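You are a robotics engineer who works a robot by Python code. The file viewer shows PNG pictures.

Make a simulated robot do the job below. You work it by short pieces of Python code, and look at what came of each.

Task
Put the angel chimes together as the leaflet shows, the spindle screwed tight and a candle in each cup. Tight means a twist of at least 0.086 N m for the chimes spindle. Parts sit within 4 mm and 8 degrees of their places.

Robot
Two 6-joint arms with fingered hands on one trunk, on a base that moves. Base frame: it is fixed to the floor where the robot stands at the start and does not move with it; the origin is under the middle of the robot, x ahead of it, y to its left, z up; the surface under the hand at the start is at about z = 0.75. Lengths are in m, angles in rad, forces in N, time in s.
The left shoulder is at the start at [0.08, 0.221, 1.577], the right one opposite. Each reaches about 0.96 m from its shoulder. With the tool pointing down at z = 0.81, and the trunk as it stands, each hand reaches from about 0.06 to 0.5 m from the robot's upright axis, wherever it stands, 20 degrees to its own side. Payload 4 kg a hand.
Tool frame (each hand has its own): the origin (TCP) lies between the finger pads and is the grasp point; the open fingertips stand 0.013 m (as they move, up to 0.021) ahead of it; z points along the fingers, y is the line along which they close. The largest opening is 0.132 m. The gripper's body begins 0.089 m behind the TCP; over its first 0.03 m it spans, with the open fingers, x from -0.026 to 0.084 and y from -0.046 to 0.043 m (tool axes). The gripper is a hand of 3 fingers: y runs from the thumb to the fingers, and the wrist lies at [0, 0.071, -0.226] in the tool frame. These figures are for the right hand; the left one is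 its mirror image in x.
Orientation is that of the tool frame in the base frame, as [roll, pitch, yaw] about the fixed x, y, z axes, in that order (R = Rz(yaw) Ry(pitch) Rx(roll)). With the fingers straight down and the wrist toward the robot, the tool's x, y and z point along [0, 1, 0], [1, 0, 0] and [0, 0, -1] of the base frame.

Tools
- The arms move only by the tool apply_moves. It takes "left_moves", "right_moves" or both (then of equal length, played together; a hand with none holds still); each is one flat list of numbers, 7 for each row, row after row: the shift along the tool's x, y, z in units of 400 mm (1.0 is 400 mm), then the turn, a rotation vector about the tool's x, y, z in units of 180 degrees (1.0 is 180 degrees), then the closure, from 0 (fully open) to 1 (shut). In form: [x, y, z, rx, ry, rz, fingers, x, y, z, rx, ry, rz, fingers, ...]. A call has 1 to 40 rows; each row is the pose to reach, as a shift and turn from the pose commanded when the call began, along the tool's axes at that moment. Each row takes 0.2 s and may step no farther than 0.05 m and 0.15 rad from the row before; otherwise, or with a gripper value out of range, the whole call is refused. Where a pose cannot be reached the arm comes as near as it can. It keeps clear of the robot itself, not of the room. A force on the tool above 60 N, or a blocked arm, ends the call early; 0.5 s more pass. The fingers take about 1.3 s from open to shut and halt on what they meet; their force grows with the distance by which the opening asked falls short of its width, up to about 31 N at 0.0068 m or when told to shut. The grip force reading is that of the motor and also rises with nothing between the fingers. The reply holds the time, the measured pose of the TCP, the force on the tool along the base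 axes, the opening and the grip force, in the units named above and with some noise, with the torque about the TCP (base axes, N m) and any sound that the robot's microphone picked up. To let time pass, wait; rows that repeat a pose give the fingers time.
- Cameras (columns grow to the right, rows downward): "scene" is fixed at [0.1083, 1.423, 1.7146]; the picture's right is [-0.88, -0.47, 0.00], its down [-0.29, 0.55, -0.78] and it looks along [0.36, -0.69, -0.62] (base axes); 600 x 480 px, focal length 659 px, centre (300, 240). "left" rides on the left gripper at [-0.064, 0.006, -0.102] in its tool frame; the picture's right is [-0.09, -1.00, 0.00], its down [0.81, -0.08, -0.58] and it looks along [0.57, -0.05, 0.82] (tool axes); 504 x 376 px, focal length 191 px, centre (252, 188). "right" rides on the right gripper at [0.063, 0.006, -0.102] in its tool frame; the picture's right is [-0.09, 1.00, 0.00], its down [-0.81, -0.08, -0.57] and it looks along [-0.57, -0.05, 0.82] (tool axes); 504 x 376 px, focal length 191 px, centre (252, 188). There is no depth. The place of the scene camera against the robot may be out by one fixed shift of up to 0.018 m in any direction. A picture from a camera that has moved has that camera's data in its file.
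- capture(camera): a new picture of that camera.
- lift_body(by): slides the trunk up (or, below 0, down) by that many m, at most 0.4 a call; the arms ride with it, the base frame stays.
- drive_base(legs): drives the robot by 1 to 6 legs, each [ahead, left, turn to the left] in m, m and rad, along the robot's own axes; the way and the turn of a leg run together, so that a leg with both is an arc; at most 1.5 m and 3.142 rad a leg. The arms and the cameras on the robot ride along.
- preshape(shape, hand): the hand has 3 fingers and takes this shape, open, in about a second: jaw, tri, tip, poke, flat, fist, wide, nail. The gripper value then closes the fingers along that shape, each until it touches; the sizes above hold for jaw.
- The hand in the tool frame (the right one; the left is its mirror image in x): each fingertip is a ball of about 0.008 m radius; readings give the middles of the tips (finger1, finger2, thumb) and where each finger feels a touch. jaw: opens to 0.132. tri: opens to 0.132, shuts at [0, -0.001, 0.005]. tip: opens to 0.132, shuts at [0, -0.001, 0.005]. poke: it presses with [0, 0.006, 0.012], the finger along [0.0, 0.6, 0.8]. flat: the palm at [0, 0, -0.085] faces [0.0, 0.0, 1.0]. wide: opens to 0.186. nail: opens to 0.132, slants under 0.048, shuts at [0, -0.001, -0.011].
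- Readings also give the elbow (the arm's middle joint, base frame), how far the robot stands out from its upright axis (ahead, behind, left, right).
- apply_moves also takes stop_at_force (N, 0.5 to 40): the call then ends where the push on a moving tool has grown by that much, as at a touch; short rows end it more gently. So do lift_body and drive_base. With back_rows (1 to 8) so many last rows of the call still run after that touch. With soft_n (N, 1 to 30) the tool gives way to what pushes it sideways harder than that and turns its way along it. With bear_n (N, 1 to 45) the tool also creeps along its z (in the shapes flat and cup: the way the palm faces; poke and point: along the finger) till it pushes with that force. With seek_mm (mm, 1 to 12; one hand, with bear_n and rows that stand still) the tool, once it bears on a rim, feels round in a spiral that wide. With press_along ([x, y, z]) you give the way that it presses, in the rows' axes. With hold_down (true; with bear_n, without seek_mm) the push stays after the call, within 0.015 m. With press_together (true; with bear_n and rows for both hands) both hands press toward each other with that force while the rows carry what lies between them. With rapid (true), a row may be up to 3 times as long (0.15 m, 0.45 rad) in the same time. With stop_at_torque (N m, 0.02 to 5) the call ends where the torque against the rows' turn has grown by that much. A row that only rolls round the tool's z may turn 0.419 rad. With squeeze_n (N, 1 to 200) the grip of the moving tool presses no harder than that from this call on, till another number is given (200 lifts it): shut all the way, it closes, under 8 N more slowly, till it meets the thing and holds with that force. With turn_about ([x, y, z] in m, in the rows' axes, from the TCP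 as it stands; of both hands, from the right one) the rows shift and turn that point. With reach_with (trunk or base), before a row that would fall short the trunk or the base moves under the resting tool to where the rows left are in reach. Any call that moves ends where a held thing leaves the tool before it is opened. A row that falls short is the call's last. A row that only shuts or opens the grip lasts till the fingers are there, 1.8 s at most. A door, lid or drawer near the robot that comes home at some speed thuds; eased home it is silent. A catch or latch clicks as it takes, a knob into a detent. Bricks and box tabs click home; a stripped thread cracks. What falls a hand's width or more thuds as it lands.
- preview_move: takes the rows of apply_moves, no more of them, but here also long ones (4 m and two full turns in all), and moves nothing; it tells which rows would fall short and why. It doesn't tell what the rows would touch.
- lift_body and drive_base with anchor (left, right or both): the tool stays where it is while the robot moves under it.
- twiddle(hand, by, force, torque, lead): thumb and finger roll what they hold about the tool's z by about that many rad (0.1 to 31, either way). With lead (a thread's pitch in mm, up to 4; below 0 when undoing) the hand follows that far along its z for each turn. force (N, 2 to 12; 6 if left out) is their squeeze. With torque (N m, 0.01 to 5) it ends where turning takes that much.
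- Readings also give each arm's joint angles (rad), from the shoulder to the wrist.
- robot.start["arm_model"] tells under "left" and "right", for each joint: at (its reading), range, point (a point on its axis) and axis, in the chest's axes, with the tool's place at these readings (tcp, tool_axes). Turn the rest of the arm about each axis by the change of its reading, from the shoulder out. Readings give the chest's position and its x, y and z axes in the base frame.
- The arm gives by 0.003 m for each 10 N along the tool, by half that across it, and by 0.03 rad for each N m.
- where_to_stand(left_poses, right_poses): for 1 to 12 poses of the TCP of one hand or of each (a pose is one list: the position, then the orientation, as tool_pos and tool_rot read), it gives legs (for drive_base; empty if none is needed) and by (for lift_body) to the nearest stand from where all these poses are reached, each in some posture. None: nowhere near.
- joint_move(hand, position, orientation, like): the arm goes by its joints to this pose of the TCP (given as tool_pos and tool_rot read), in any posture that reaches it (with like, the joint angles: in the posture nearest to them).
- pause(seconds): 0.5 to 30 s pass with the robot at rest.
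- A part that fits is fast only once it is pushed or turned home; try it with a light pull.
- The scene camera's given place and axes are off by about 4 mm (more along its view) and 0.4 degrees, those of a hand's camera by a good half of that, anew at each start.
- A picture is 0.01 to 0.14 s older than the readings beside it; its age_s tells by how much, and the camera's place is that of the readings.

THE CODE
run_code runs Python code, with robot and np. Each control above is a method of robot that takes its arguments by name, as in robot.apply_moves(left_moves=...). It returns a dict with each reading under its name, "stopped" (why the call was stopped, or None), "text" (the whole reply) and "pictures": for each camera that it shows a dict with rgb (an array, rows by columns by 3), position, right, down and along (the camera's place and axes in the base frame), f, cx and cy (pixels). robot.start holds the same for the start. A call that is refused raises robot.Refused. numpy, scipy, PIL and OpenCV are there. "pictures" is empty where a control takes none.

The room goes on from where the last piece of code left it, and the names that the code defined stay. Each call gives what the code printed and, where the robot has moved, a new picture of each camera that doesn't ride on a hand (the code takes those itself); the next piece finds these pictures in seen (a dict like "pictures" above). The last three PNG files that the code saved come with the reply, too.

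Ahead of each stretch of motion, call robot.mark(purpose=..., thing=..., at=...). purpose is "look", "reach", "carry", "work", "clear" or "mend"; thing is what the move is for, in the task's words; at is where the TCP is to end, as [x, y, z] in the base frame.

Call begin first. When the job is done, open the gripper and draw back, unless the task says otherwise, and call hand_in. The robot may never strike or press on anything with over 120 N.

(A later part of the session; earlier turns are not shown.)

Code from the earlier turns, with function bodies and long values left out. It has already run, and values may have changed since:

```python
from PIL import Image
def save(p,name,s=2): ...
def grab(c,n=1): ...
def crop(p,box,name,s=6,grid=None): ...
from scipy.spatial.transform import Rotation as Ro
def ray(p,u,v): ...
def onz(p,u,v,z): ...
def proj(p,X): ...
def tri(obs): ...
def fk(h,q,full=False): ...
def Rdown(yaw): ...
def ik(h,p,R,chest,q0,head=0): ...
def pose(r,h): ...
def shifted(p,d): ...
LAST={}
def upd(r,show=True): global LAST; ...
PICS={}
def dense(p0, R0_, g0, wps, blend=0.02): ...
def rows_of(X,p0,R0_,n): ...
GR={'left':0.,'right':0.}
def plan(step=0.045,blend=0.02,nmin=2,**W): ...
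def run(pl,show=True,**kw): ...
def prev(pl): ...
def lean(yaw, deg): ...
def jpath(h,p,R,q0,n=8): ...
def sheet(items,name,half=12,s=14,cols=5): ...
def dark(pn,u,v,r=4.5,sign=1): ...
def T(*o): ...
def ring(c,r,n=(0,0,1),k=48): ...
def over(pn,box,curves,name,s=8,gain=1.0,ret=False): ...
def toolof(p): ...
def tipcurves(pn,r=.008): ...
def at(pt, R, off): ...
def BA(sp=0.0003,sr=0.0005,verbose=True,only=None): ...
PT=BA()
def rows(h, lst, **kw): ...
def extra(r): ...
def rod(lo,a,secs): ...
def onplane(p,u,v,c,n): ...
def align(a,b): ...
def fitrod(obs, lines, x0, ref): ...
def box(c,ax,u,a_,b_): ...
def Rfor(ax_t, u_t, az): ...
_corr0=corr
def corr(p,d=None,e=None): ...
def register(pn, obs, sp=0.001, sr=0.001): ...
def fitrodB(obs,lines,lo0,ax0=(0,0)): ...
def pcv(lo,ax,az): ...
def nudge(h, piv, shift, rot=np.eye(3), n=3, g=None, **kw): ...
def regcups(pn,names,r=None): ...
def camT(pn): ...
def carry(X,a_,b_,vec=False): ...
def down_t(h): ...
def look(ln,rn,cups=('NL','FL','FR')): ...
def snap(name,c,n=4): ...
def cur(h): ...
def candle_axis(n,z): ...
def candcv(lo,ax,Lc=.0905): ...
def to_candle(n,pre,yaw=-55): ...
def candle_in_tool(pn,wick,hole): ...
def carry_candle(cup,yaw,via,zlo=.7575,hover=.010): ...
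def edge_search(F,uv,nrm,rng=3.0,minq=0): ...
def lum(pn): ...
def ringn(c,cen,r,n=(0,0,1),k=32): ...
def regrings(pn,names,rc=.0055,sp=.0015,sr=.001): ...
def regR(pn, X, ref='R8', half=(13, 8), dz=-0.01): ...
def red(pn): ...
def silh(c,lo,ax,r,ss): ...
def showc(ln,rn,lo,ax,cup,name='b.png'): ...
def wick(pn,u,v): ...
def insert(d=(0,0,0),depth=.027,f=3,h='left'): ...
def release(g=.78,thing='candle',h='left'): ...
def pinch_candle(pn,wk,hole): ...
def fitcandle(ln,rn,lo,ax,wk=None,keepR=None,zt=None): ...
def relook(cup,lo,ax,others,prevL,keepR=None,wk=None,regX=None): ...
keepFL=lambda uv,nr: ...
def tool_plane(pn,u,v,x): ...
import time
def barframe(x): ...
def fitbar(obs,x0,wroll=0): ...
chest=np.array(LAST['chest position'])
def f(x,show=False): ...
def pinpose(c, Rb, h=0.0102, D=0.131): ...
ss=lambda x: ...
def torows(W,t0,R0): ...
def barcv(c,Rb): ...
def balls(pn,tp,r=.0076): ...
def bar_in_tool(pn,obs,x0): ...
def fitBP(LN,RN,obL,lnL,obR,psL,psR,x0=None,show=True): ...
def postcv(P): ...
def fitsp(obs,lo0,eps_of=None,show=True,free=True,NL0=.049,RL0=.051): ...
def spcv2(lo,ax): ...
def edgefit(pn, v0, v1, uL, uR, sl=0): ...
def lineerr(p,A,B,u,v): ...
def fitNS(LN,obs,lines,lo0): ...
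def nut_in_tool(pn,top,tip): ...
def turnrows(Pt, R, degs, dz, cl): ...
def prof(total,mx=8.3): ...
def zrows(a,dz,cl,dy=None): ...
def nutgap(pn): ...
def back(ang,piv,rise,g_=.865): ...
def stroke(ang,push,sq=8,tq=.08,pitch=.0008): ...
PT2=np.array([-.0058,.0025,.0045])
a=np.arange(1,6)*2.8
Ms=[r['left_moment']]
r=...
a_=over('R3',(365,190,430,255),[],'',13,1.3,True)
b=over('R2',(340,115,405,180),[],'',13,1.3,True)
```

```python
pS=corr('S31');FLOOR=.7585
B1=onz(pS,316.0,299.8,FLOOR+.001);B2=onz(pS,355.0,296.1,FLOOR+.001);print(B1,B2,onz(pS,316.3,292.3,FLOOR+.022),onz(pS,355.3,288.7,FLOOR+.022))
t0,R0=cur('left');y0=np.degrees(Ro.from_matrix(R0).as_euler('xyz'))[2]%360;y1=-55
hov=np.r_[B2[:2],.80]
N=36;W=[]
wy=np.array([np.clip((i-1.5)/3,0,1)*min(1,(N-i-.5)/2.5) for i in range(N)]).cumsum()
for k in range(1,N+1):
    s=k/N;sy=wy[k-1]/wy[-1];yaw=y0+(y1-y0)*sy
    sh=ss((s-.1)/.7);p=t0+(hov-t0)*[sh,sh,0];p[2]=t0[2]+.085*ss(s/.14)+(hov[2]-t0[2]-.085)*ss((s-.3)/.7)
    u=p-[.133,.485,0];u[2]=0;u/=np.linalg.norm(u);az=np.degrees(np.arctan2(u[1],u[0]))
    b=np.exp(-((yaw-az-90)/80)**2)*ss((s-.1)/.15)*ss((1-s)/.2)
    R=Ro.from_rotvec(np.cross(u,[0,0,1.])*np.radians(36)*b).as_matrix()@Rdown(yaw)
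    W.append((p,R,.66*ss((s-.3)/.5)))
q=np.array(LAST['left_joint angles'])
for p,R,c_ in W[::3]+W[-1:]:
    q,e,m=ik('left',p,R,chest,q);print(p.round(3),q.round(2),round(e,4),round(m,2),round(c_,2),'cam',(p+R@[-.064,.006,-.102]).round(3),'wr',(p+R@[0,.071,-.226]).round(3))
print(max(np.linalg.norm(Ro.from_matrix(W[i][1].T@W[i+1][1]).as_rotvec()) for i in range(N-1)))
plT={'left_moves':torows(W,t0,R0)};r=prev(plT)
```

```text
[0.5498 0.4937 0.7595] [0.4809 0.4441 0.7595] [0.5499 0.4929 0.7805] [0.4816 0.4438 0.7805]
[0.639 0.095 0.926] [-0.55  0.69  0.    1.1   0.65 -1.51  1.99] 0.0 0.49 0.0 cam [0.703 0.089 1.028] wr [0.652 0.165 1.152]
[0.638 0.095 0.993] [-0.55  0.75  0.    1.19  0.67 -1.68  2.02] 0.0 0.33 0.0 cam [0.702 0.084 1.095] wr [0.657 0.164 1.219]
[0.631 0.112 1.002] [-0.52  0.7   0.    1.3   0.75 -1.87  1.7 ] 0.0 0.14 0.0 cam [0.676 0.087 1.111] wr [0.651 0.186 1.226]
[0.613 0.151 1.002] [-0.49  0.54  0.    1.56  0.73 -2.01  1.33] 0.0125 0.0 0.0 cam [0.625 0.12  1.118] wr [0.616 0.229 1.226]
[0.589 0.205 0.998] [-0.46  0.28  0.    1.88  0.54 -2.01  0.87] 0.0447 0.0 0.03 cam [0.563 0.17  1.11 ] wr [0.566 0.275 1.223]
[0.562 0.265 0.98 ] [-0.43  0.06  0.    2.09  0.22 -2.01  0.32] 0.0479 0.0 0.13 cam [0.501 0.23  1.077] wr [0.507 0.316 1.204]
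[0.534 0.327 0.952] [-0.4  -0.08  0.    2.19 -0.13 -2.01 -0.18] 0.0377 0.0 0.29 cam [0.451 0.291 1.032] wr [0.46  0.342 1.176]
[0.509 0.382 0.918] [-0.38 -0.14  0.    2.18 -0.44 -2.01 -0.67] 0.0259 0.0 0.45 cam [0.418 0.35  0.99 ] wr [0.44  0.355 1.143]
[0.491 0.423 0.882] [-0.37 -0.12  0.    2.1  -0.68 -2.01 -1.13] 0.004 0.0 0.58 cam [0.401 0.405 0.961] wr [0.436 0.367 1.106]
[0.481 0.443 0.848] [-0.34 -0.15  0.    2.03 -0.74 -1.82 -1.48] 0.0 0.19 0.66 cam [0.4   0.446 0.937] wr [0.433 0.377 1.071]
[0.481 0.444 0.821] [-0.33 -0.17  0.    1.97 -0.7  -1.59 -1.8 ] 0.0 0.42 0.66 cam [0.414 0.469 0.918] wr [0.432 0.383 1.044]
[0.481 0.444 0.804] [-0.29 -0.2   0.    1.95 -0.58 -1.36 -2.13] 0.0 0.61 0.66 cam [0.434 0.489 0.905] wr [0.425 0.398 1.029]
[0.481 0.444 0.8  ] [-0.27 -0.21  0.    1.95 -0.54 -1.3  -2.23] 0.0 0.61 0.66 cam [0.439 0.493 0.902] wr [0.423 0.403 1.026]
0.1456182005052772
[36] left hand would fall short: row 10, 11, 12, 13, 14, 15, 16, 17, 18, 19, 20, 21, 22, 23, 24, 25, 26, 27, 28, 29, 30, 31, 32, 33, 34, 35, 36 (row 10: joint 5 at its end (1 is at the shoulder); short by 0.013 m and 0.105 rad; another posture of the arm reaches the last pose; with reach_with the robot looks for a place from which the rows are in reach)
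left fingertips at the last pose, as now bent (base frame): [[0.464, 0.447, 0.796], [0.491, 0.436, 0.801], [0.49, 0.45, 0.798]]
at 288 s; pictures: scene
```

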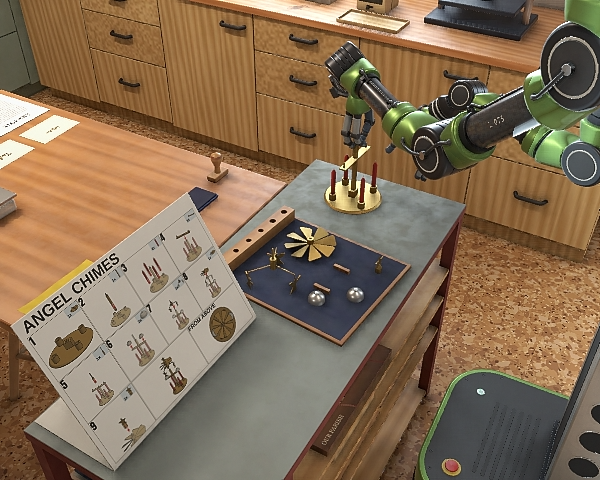

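```python
from scipy.ndimage import maximum_filter1d,gaussian_filter1d
def leanpath(P,yaws,q):
    need=[];U=[]
    for p,yaw in zip(P,yaws):
        u=p-[.133,.485,0];u[2]=0;u/=np.linalg.norm(u);U.append(np.cross(u,[0,0,1.]))
        for a in range(0,60,3):
            q2,e,m=ik('left',p,Ro.from_rotvec(U[-1]*np.radians(a)).as_matrix()@Rdown(yaw),chest,q)
            if e<1e-4 and q2[5]>-1.92: break
        q=q2;need.append(a)
    need=np.array(need,float);sm=gaussian_filter1d(maximum_filter1d(need,5),1.6);print(need,sm.round())
    return [Ro.from_rotvec(u*np.radians(a)).as_matrix()@Rdown(y) for u,a,y in zip(U,sm,yaws)]
N=38;S_=np.arange(1,N+1)/N
wy=np.array([np.clip((i-3)/3,0,1)*min(1,(N-i-.5)/2.5) for i in range(N)]).cumsum();yaws=y0+(y1-y0)*wy/wy[-1]
P=[]
for s in S_:
    sh=ss((s-.08)/.62);p=t0+(hov-t0)*[sh,sh,0];p[2]=t0[2]+.08*ss(s/.12)-.10*ss((s-.2)/.3)+(hov[2]-t0[2]+.02)*ss((s-.6)/.4);P.append(p)
Rs=leanpath(P,yaws,np.array(LAST['left_joint angles']))
W=[(p,R,.66*ss((s-.15)/.3)) for p,R,s in zip(P,Rs,S_)]
q=np.array(LAST['left_joint angles'])
for p,R,c_ in W[::3]+W[-1:]:
    q,e,m=ik('left',p,R,chest,q);print(p.round(3),q.round(2),round(e,4),round(m,2),round(c_,2),'cam',(p+R@[-.064,.006,-.102]).round(3),'tips',(p+R@[0,.04,.01]).round(3),(p+R@[0,-.04,.01]).round(3))
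print(max(np.linalg.norm(Ro.from_matrix(W[i][1].T@W[i+1][1]).as_rotvec()) for i in range(N-1)))
plT={'left_moves':torows(W,t0,R0)};r=prev(plT)
```

```text
[ 0.  0.  0.  0.  0.  0.  0.  0. 15. 24. 30. 36. 39. 42. 45. 45. 45. 45. 45. 45. 45. 42. 39. 39. 33. 30. 24. 18. 12.  3.  0.  0.  0.  0.  0.  0.  0.  0.] [ 0.  0.  0.  1.  3.  8. 14. 22. 28. 34. 38. 41. 43. 44. 45. 45. 45. 45. 45. 45. 45. 44. 43. 42. 39. 36. 33. 28. 23. 18. 12.  7.  3.  1.  0.  0.  0.  0.]
[0.639 0.095 0.927] [-0.55  0.69  0.    1.1   0.65 -1.51  1.99] 0.0 0.49 0.0 cam [0.703 0.089 1.029] tips [0.646 0.134 0.917] [0.631 0.056 0.917]
[0.638 0.097 0.994] [-0.55  0.72  0.    1.25  0.65 -1.64  2.09] 0.0 0.36 0.0 cam [0.7   0.092 1.097] tips [0.645 0.136 0.983] [0.63  0.057 0.984]
[0.627 0.121 0.997] [-0.51  0.56  0.    1.51  0.74 -1.71  1.8 ] 0.0 0.3 0.02 cam [0.666 0.116 1.111] tips [0.646 0.156 0.985] [0.612 0.084 0.989]
[0.605 0.168 0.985] [-0.44  0.31  0.    1.81  0.75 -1.76  1.29] 0.0 0.24 0.21 cam [0.598 0.164 1.106] tips [0.638 0.194 0.982] [0.582 0.137 0.972]
[0.578 0.229 0.951] [-0.38  0.11  0.    1.97  0.6  -1.84  0.8 ] 0.0 0.17 0.47 cam [0.535 0.215 1.063] tips [0.615 0.245 0.96 ] [0.553 0.207 0.927]
[0.548 0.296 0.914] [-0.34 -0.05  0.    2.07  0.32 -1.9   0.37] 0.0 0.11 0.64 cam [0.481 0.266 1.01 ] tips [0.585 0.298 0.932] [0.524 0.287 0.882]
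[0.52  0.359 0.897] [-0.32 -0.18  0.    2.17 -0.01 -1.9  -0.02] 0.0 0.11 0.66 cam [0.434 0.319 0.972] tips [0.553 0.347 0.918] [0.5   0.366 0.862]
[0.497 0.409 0.897] [-0.34 -0.29  0.    2.24 -0.34 -1.84 -0.36] 0.0 0.16 0.66 cam [0.397 0.37  0.952] tips [0.524 0.384 0.914] [0.483 0.432 0.865]
[0.483 0.44  0.891] [-0.36 -0.33  0.    2.25 -0.6  -1.79 -0.69] 0.0 0.22 0.66 cam [0.376 0.411 0.94 ] tips [0.503 0.404 0.898] [0.476 0.473 0.869]
[0.481 0.444 0.871] [-0.38 -0.29  0.    2.17 -0.73 -1.74 -1.08] 0.0 0.27 0.66 cam [0.377 0.435 0.931] tips [0.489 0.404 0.866] [0.482 0.483 0.857]
[0.481 0.444 0.843] [-0.35 -0.2   0.    2.04 -0.75 -1.69 -1.55] 0.0 0.31 0.66 cam [0.398 0.456 0.929] tips [0.473 0.405 0.832] [0.493 0.483 0.834]
[0.481 0.444 0.817] [-0.31 -0.16  0.    1.96 -0.66 -1.54 -1.93] 0.0 0.47 0.66 cam [0.423 0.476 0.917] tips [0.458 0.411 0.806] [0.504 0.477 0.807]
[0.481 0.444 0.801] [-0.28 -0.21  0.    1.95 -0.55 -1.32 -2.21] 0.0 0.61 0.66 cam [0.438 0.492 0.903] tips [0.449 0.42  0.791] [0.513 0.468 0.791]
[0.481 0.444 0.8  ] [-0.27 -0.21  0.    1.95 -0.54 -1.3  -2.23] 0.0 0.61 0.66 cam [0.439 0.493 0.902] tips [0.448 0.421 0.79 ] [0.514 0.467 0.79 ]
0.1788026535016824
[38] every row is in reach
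left fingertips at the last pose, as now bent (base frame): [[0.464, 0.447, 0.796], [0.491, 0.436, 0.801], [0.49, 0.45, 0.798]]
at 288 s; pictures: scene
```

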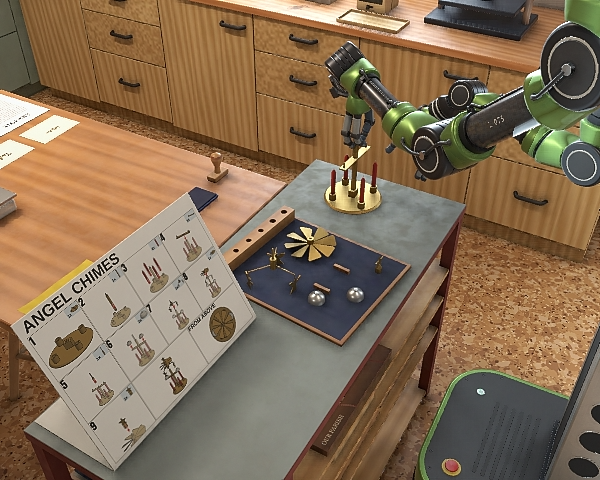

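```python
from scipy.spatial.transform import Slerp
def resample(W,t0,R0,c0,mr=.146,ms=.045):
    A=[(t0,R0,c0)]+list(W)
    L=np.r_[0,np.cumsum([max(np.linalg.norm(Ro.from_matrix(a[1].T@b[1]).as_rotvec())/mr,np.linalg.norm(a[0]-b[0])/ms,.55) for a,b in zip(A,A[1:])])]
    n=int(np.ceil(L[-1]));s=np.arange(1,n+1)/n*L[-1];s[-1]=L[-1];Rr=Slerp(L,Ro.from_matrix([a[1] for a in A]))(s).as_matrix()
    Pp=np.array([a[0] for a in A]);return [(np.array([np.interp(x,L,Pp[:,j]) for j in range(3)]),Rr[i],np.interp(x,L,[a[2] for a in A])) for i,x in enumerate(s)]
W2=resample(W,t0,R0,0,ms=.03);plT={'left_moves':torows(W2,t0,R0)};r=prev(plT)
if 'every row' in r['text'] and len(W2)<=40:
    robot.mark(purpose='clear',thing='spindle',at=(t0+[0,0,.08]).tolist())
    r=upd(robot.preshape(shape='nail',hand='left'));GR['left']=0;extra(r);time.sleep(.5)
    snap('Rt9','right',4);regR('Rt9',PT['FR']);snap('L97','left',3)
    robot.mark(purpose='reach',thing='bell',at=np.r_[B2[:2],.758].tolist())
    r=run(plT);extra(r);time.sleep(.6)
    snap('L98','left',4);snap('S32','scene',4);snap('R98','right',4);regR('R98',PT['FR'])
    crop(PICS['L98'],(0,0,504,376),'a.png',3,20)
    a_=over('Rt8',(195,170,315,335),[],'',6,1.1,True);b=over('R98',(195,170,315,335),[],'',6,1.1,True);Image.fromarray(np.hstack([a_,b])).save('c.png')
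```

```text
[35] every row is in reach
left fingertips at the last pose, as now bent (base frame): [[0.464, 0.447, 0.796], [0.491, 0.436, 0.801], [0.49, 0.45, 0.798]]
t 289.2 stopped: None
  left [0.6379, 0.0944, 0.9177] [-179.97    0.17  169.02] F [-1.6, -0.3, 0.9] M [-0.03, -0.02, -0.03] gap 0.1306 g 0.1
  right [0.5535, -0.0261, 0.8204] [ 179.62   30.08 -125.36] F [0.3, 0.2, 1.0] M [-0.01, 0.03, -0.01] gap 0.1318 g 0.1
   left_fingertips [[-0.0121, 0.0642, 0.008], [0.0118, 0.0656, 0.0085], [-0.0009, -0.0707, 0.0066]]
   right_fingertips [[0.0129, 0.0738, 0.0045], [-0.0122, 0.0744, 0.0051], [-0.0008, -0.0755, 0.004]]
Rt9 shift [ 0.19 -0.07]
t 297.1 stopped: None
  left [0.4803, 0.4452, 0.8021] [179.56  -0.06 -55.23] F [-0.1, 0.4, 0.5] M [-0.01, 0.01, -0.01] gap 0.0439 g 0.0
  right [0.5534, -0.0254, 0.8208] [ 179.62   30.08 -125.36] F [0.0, -0.6, 0.4] M [-0.01, -0.03, 0.0] gap 0.1318 g 0.2
   left_fingertips [[-0.0114, 0.0313, -0.0114], [0.012, 0.03, -0.0104], [0.0001, -0.0313, -0.012]]
   right_fingertips [[0.0129, 0.0738, 0.0045], [-0.0122, 0.0744, 0.0051], [-0.0008, -0.0755, 0.004]]
   left joints allow a turn about the tool's z of [0.524, -1.047]
R98 shift [-0.07 -0.51]
at 297 s; pictures: scene, a.png, c.png
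```

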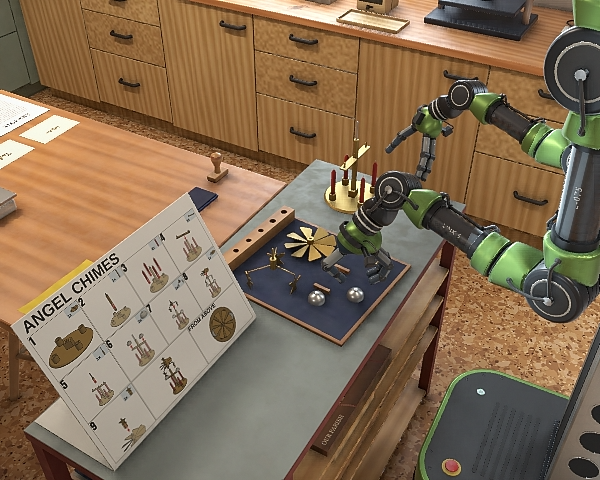

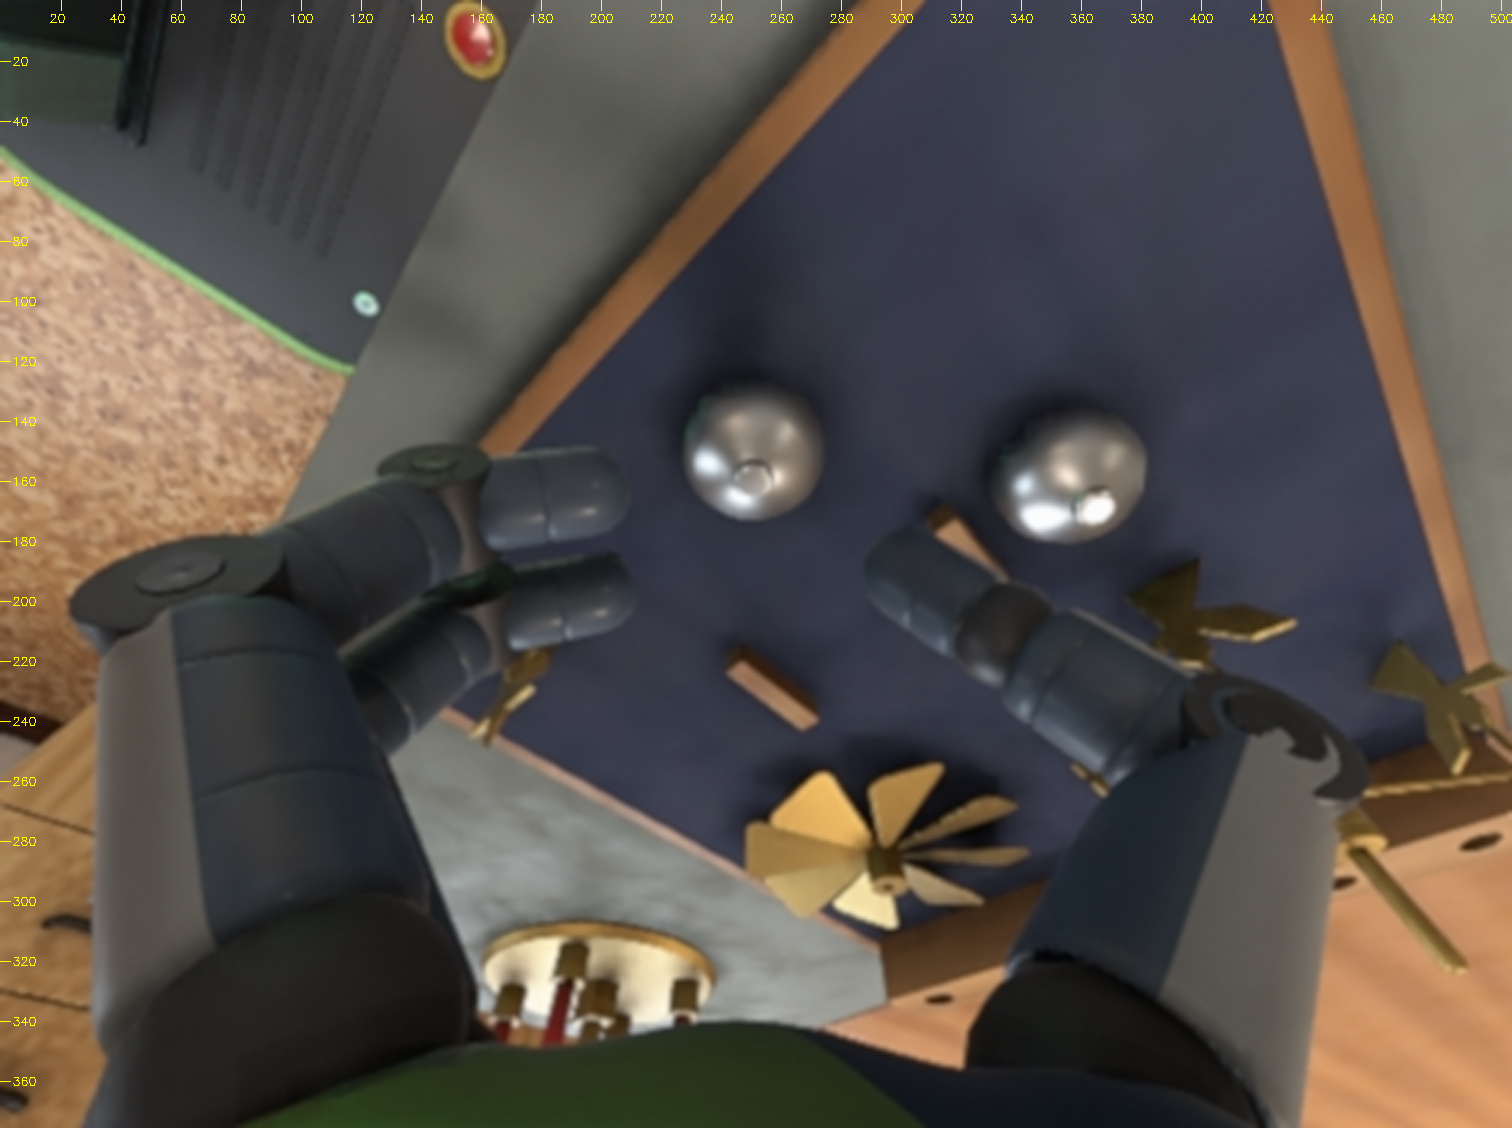

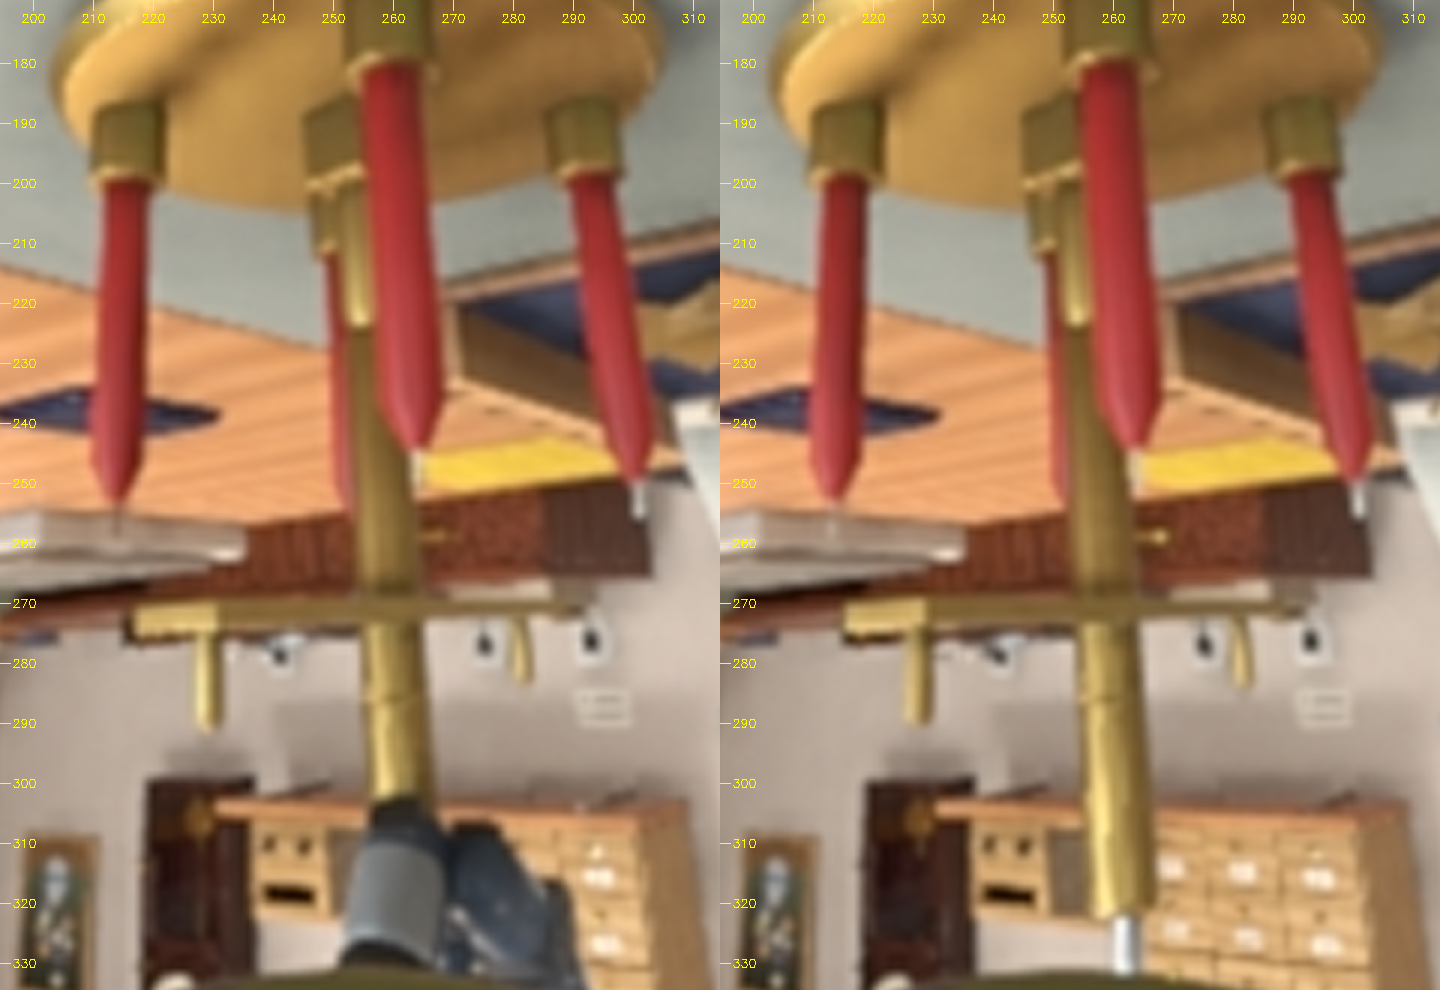

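```python
import inspect
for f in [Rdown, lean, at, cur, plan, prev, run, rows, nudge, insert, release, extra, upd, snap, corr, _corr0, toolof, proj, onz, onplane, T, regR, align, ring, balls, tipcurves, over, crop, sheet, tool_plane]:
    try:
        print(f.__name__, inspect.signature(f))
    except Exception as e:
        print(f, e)
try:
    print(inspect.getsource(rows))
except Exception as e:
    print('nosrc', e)
print(cur('left'), GR)
print(LAST.keys())
print({k:v for k,v in LAST.items() if k not in ('text','pictures')})
```

```text
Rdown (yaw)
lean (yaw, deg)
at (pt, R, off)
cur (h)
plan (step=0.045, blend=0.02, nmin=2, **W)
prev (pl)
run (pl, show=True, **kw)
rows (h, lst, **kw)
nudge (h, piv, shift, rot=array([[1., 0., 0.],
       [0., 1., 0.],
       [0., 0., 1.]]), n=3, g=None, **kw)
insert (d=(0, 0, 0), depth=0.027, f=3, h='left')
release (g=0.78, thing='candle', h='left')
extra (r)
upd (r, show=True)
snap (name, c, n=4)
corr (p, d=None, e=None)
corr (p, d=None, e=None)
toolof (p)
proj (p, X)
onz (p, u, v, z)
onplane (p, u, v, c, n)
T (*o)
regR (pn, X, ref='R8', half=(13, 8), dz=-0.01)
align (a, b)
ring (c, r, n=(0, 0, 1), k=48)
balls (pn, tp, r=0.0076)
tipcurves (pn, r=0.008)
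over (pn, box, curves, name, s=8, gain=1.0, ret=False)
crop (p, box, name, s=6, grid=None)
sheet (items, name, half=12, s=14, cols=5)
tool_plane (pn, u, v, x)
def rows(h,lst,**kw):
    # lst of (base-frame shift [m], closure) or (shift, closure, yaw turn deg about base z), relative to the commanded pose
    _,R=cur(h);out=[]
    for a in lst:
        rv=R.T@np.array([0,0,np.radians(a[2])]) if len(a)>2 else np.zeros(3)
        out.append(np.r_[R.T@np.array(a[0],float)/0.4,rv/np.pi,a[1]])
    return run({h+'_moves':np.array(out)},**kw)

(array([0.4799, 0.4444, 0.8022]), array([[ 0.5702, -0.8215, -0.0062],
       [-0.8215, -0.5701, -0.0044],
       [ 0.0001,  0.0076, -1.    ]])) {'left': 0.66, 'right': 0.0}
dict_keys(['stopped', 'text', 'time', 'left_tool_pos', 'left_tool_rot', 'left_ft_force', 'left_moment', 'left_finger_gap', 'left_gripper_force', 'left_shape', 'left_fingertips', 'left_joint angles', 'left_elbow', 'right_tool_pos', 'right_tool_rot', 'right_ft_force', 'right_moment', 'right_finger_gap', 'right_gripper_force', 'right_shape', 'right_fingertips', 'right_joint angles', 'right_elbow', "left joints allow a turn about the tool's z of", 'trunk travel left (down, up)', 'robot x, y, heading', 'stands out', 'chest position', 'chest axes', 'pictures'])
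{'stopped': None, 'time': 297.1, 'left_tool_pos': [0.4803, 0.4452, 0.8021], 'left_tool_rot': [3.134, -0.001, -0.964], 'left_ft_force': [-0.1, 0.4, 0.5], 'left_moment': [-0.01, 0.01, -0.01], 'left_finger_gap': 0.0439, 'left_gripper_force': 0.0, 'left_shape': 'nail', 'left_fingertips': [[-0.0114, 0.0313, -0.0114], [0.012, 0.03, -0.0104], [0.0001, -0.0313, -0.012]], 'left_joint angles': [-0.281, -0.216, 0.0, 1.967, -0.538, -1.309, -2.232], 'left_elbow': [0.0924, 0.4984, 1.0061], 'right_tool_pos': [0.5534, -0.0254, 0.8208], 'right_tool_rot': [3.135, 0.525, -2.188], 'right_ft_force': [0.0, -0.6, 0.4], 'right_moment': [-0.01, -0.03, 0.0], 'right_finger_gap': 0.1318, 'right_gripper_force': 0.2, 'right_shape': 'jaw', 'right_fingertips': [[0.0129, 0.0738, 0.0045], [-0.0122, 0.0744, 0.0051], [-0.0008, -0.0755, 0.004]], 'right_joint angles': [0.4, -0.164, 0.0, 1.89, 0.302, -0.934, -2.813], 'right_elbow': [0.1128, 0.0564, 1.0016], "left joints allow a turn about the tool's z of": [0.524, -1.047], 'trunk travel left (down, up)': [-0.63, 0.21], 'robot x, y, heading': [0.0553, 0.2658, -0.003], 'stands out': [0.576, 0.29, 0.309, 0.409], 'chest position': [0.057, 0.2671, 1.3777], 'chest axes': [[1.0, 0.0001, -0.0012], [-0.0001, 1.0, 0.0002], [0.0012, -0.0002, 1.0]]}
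at 297 s; pictures: none, as the robot has not moved
```

```python
from PIL import Image
import os
print(sorted(os.listdir('.'))[:200])
Image.fromarray(PICS['L98']['rgb'].astype(np.uint8)).resize((1512,1128),Image.LANCZOS).save('v1.png')
Image.fromarray(PICS['S32']['rgb'].astype(np.uint8)).resize((1500,1200),Image.LANCZOS).save('v2.png')
Image.fromarray(PICS['R98']['rgb'].astype(np.uint8)).resize((1512,1128),Image.LANCZOS).save('v3.png')
```

```text
['.link', '.mark', '.new', '.shown', 'a.png', 'b.png', 'c.png', 'left0.png', 'now.json', 'pics', 'printed.txt', 'right0.png', 'scene0.png']
at 297 s; pictures: v1.png, v2.png, v3.png
```

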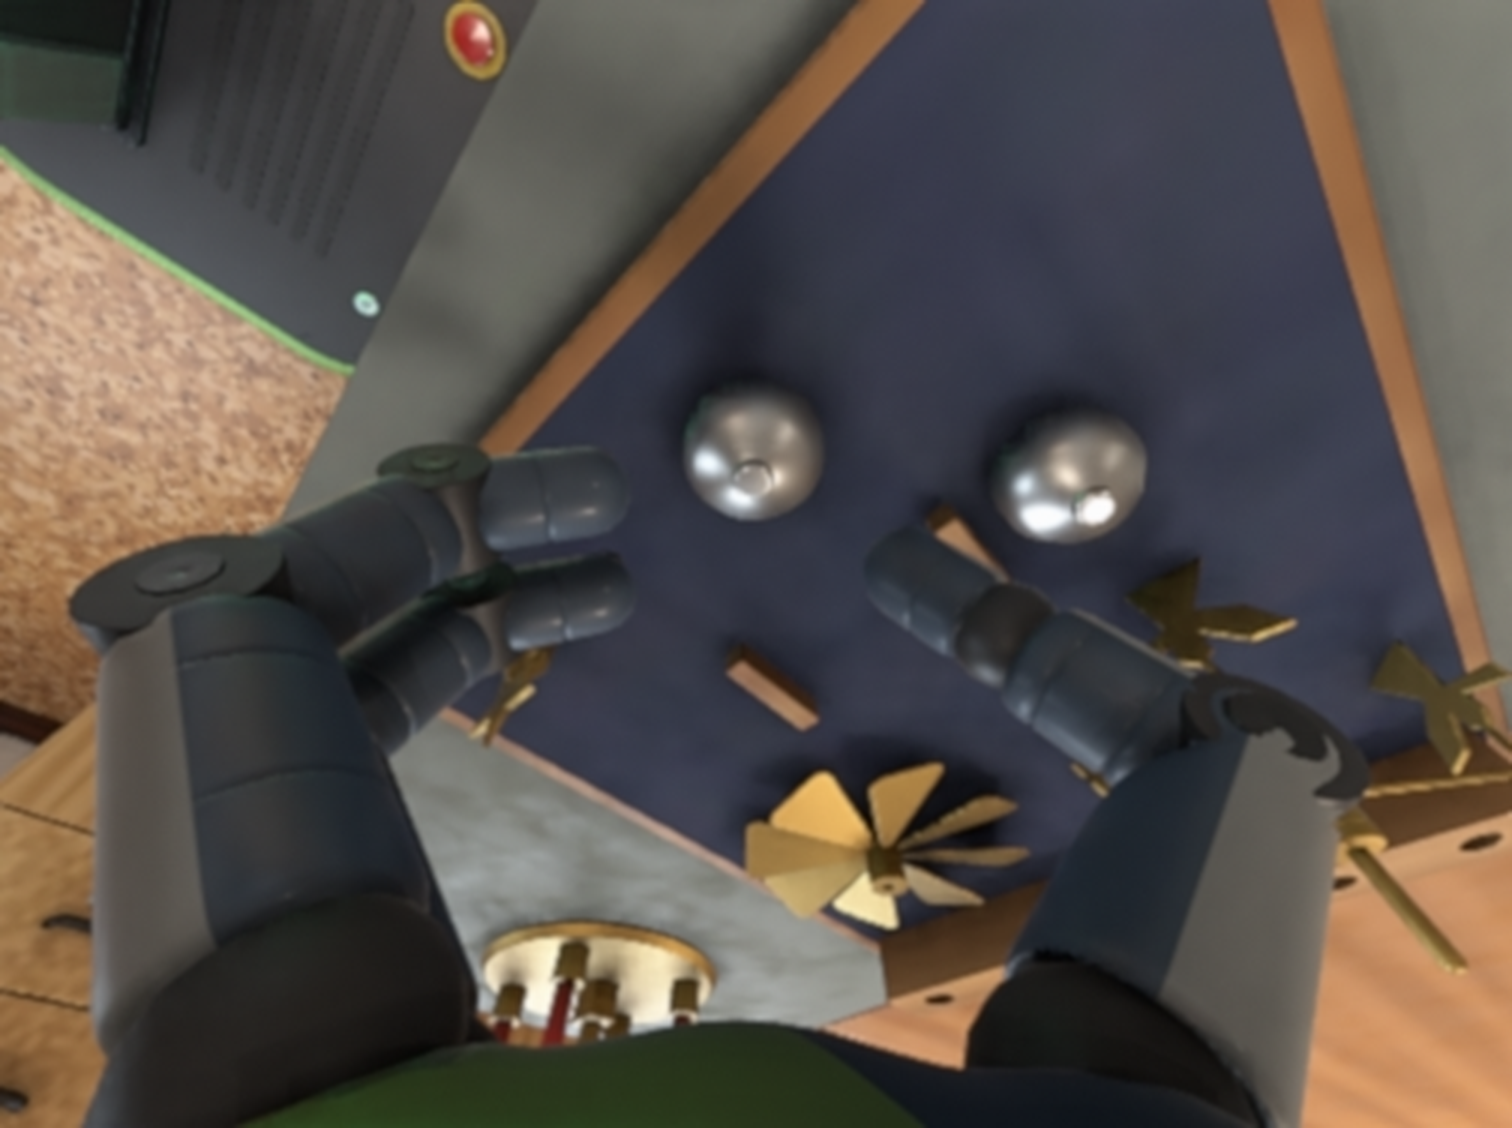

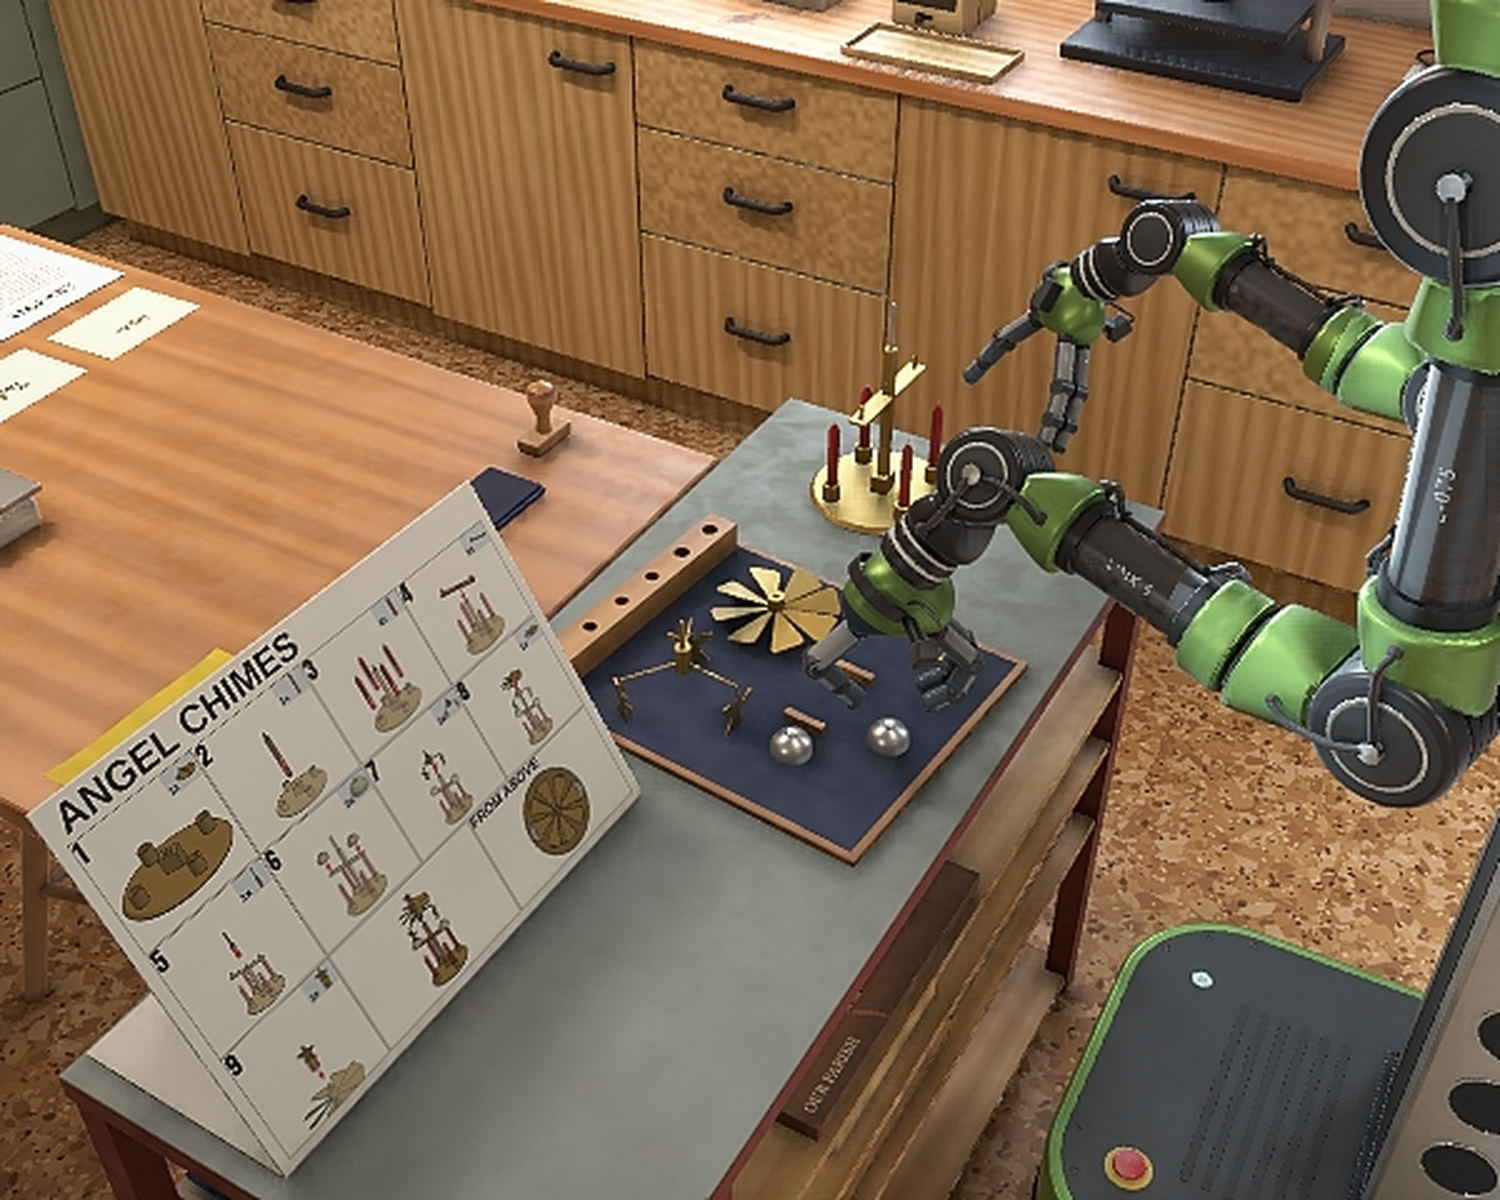

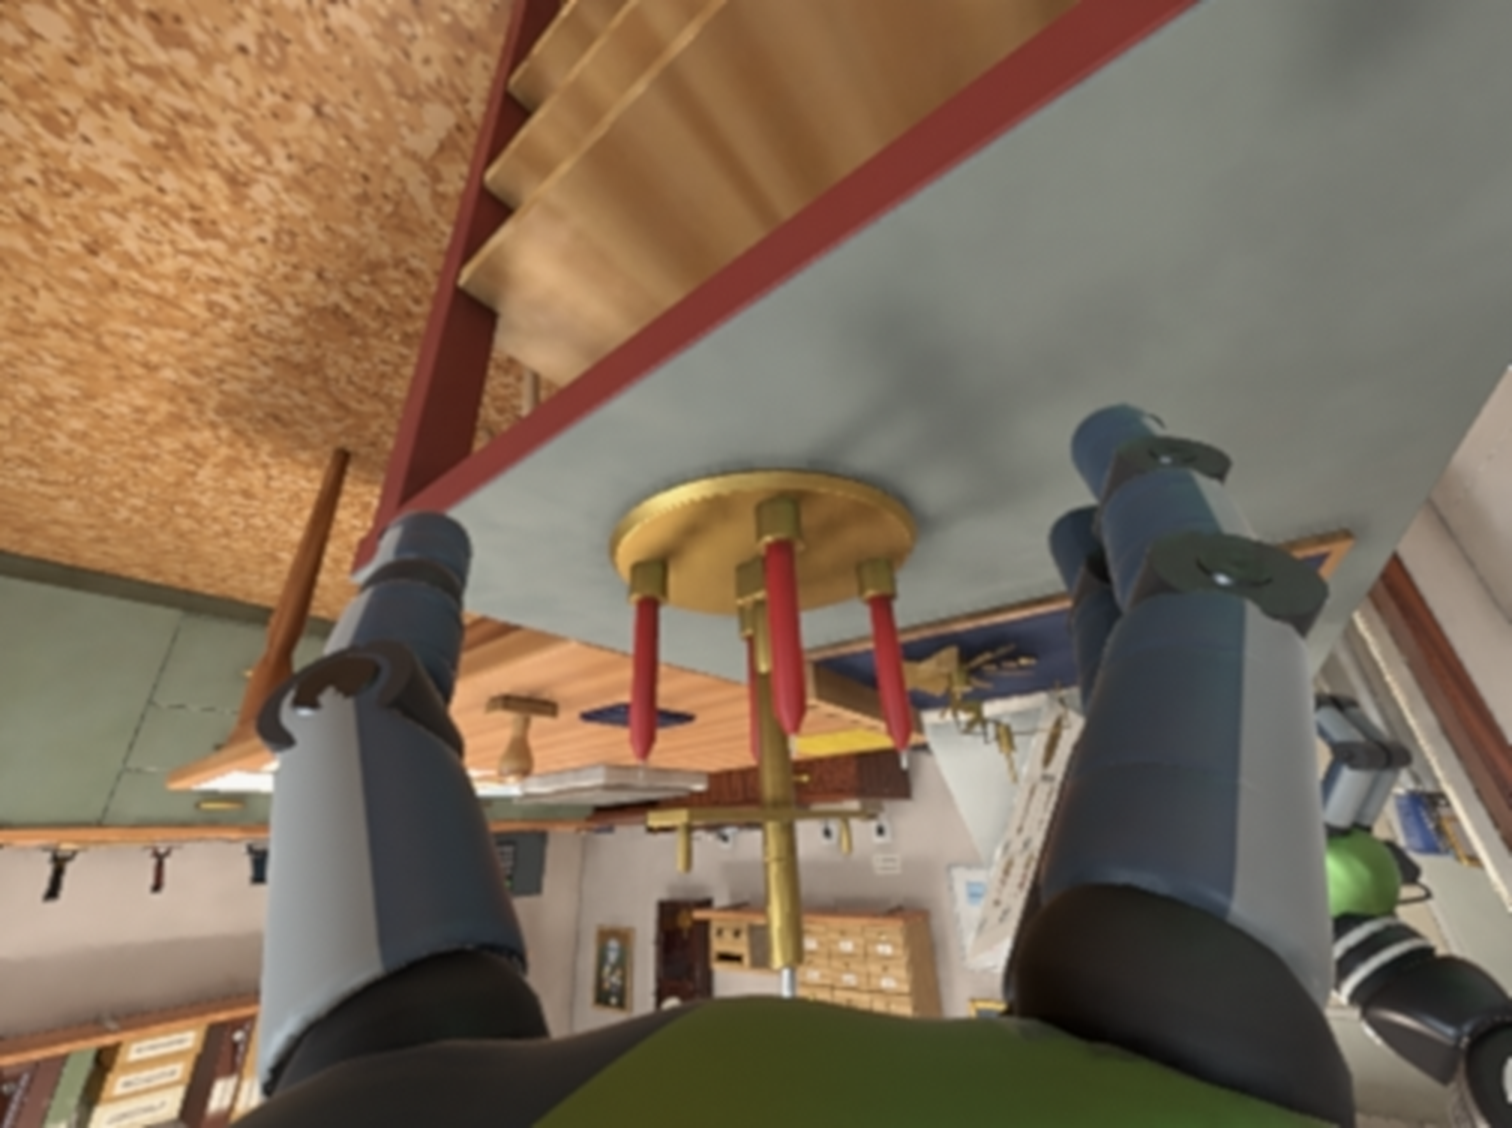

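```python
for z in [.7585,.765,.77]:
    print(z,onz(corr('L98'),250.7,150.3,z))
for z in [.778,.781,.784]:
    print('cap',z,onz(corr('L98'),250.7,159,z))
print(toolof('L98'))
c=np.array([.481,.444,.7585])
def dome(c,R=.0185,H=.022):
    return [ring(c+[0,0,H*np.sin(a)],R*np.cos(a)) for a in np.radians([0,25,50,75])]
over('L98',(205,115,400,200),dome(c)+dome(np.array([.55,.4935,.7585])),'a.png',s=8)
crop(PICS['S32'],(295,275,375,320),'b.png',s=16)
```

```text
0.7585 [0.4811 0.4415 0.7585]
0.765 [0.4793 0.4438 0.765 ]
0.77 [0.4779 0.4455 0.77  ]
cap 0.778 [0.48   0.4432 0.778 ]
cap 0.781 [0.479  0.4444 0.781 ]
cap 0.784 [0.4781 0.4456 0.784 ]
(array([0.4796, 0.4436, 0.8024]), array([[ 0.57  , -0.8216, -0.0072],
       [-0.8217, -0.57  , -0.003 ],
       [-0.0017,  0.0076, -1.    ]]))
at 297 s; pictures: a.png, b.png
```

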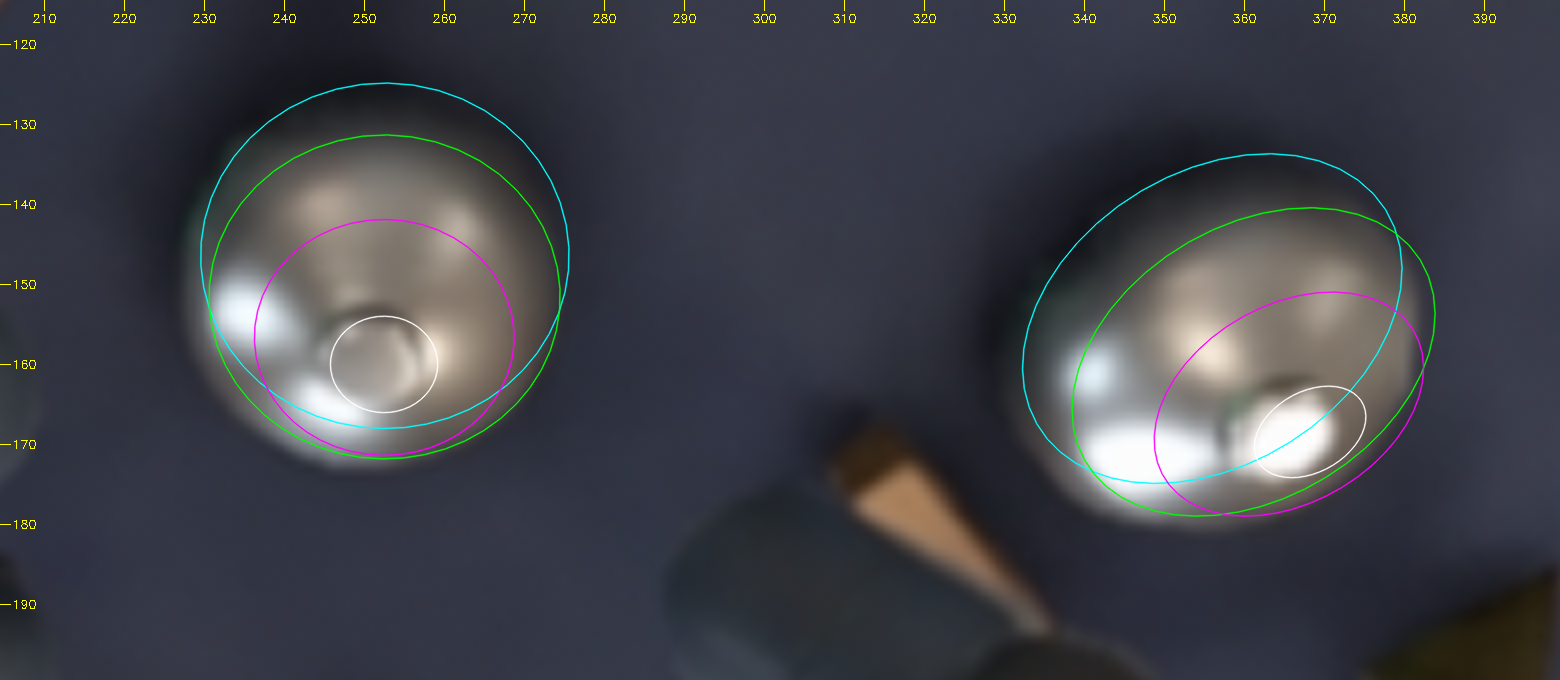

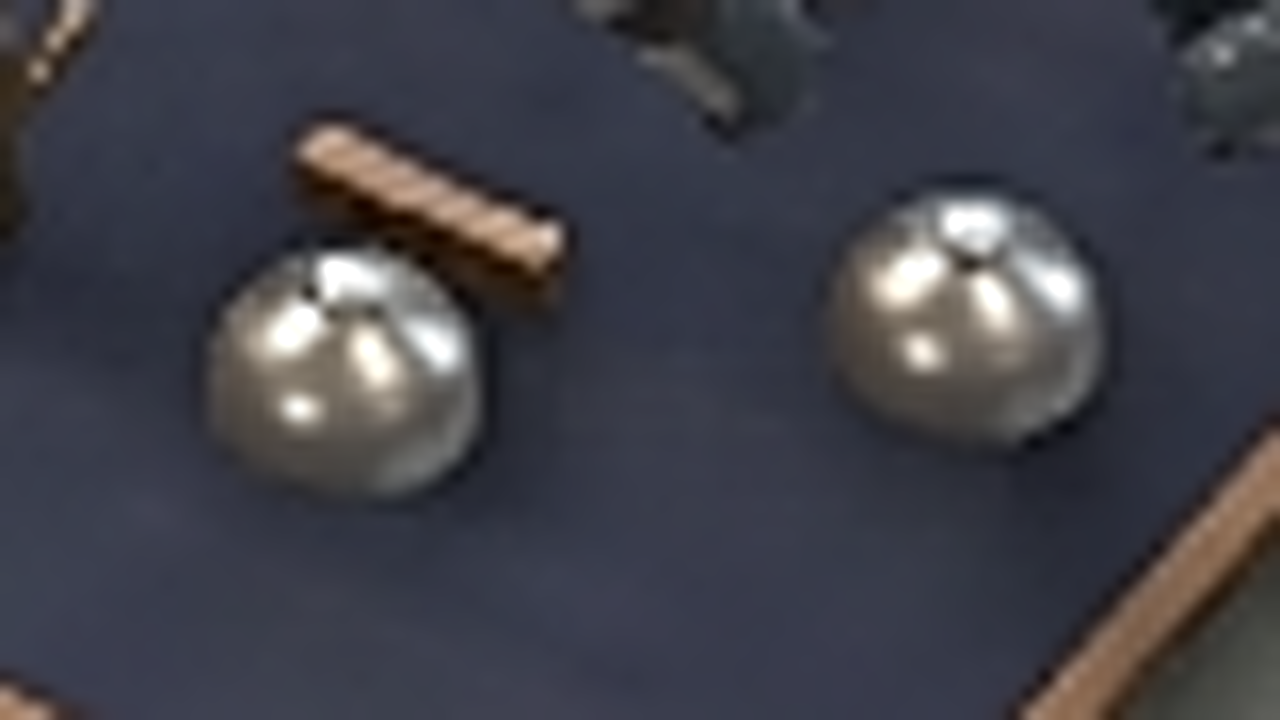

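```python
robot.mark(purpose='reach',thing='bell',at=[0.480,0.444,0.757])
r=rows('left',[([0,0.0003,-z],GR['left']) for z in [.008,.016,.024,.031,.036,.040,.043,.046,.048,.050,.052]],stop_at_force=3)
time.sleep(.6);extra(r);snap('L99','left');snap('S33','scene')
over('L99',(160,130,350,260),tipcurves('L99'),'a.png',s=8)
print(toolof('L99'))
```

```text
t 300.1 stopped: stopped in row 10 (left hand): the force on the tool changed by as much as was asked; the commanded pose now lies on the row's line, as far along as the tool got
  left [0.4824, 0.4441, 0.757] [179.68  -0.06 -55.23] F [0.4, -0.7, 0.2] M [-0.01, 0.01, 0.01] gap 0.0452 g 0.0
  right [0.5537, -0.0254, 0.8208] [ 179.62   29.85 -125.25] F [-0.9, 0.4, 0.8] M [-0.01, 0.0, 0.02] gap 0.1318 g 0.1
   left_fingertips [[-0.0114, 0.0313, -0.0114], [0.012, 0.03, -0.0104], [-0.0002, -0.0321, -0.0116]]
   right_fingertips [[0.0129, 0.0738, 0.0045], [-0.0122, 0.0744, 0.0051], [-0.0008, -0.0755, 0.004]]
   left joints allow a turn about the tool's z of [0.524, -1.222]
   stopped in row 10 (left hand) the force on the tool changed by as much as was asked; the commanded pose now lies on the row's line, as far along as the tool got
(array([0.481 , 0.4428, 0.7579]), array([[ 0.5695, -0.8219, -0.0078],
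       [-0.822 , -0.5695, -0.0029],
       [-0.0021,  0.0081, -1.    ]]))
at 300 s; pictures: scene, a.png
```

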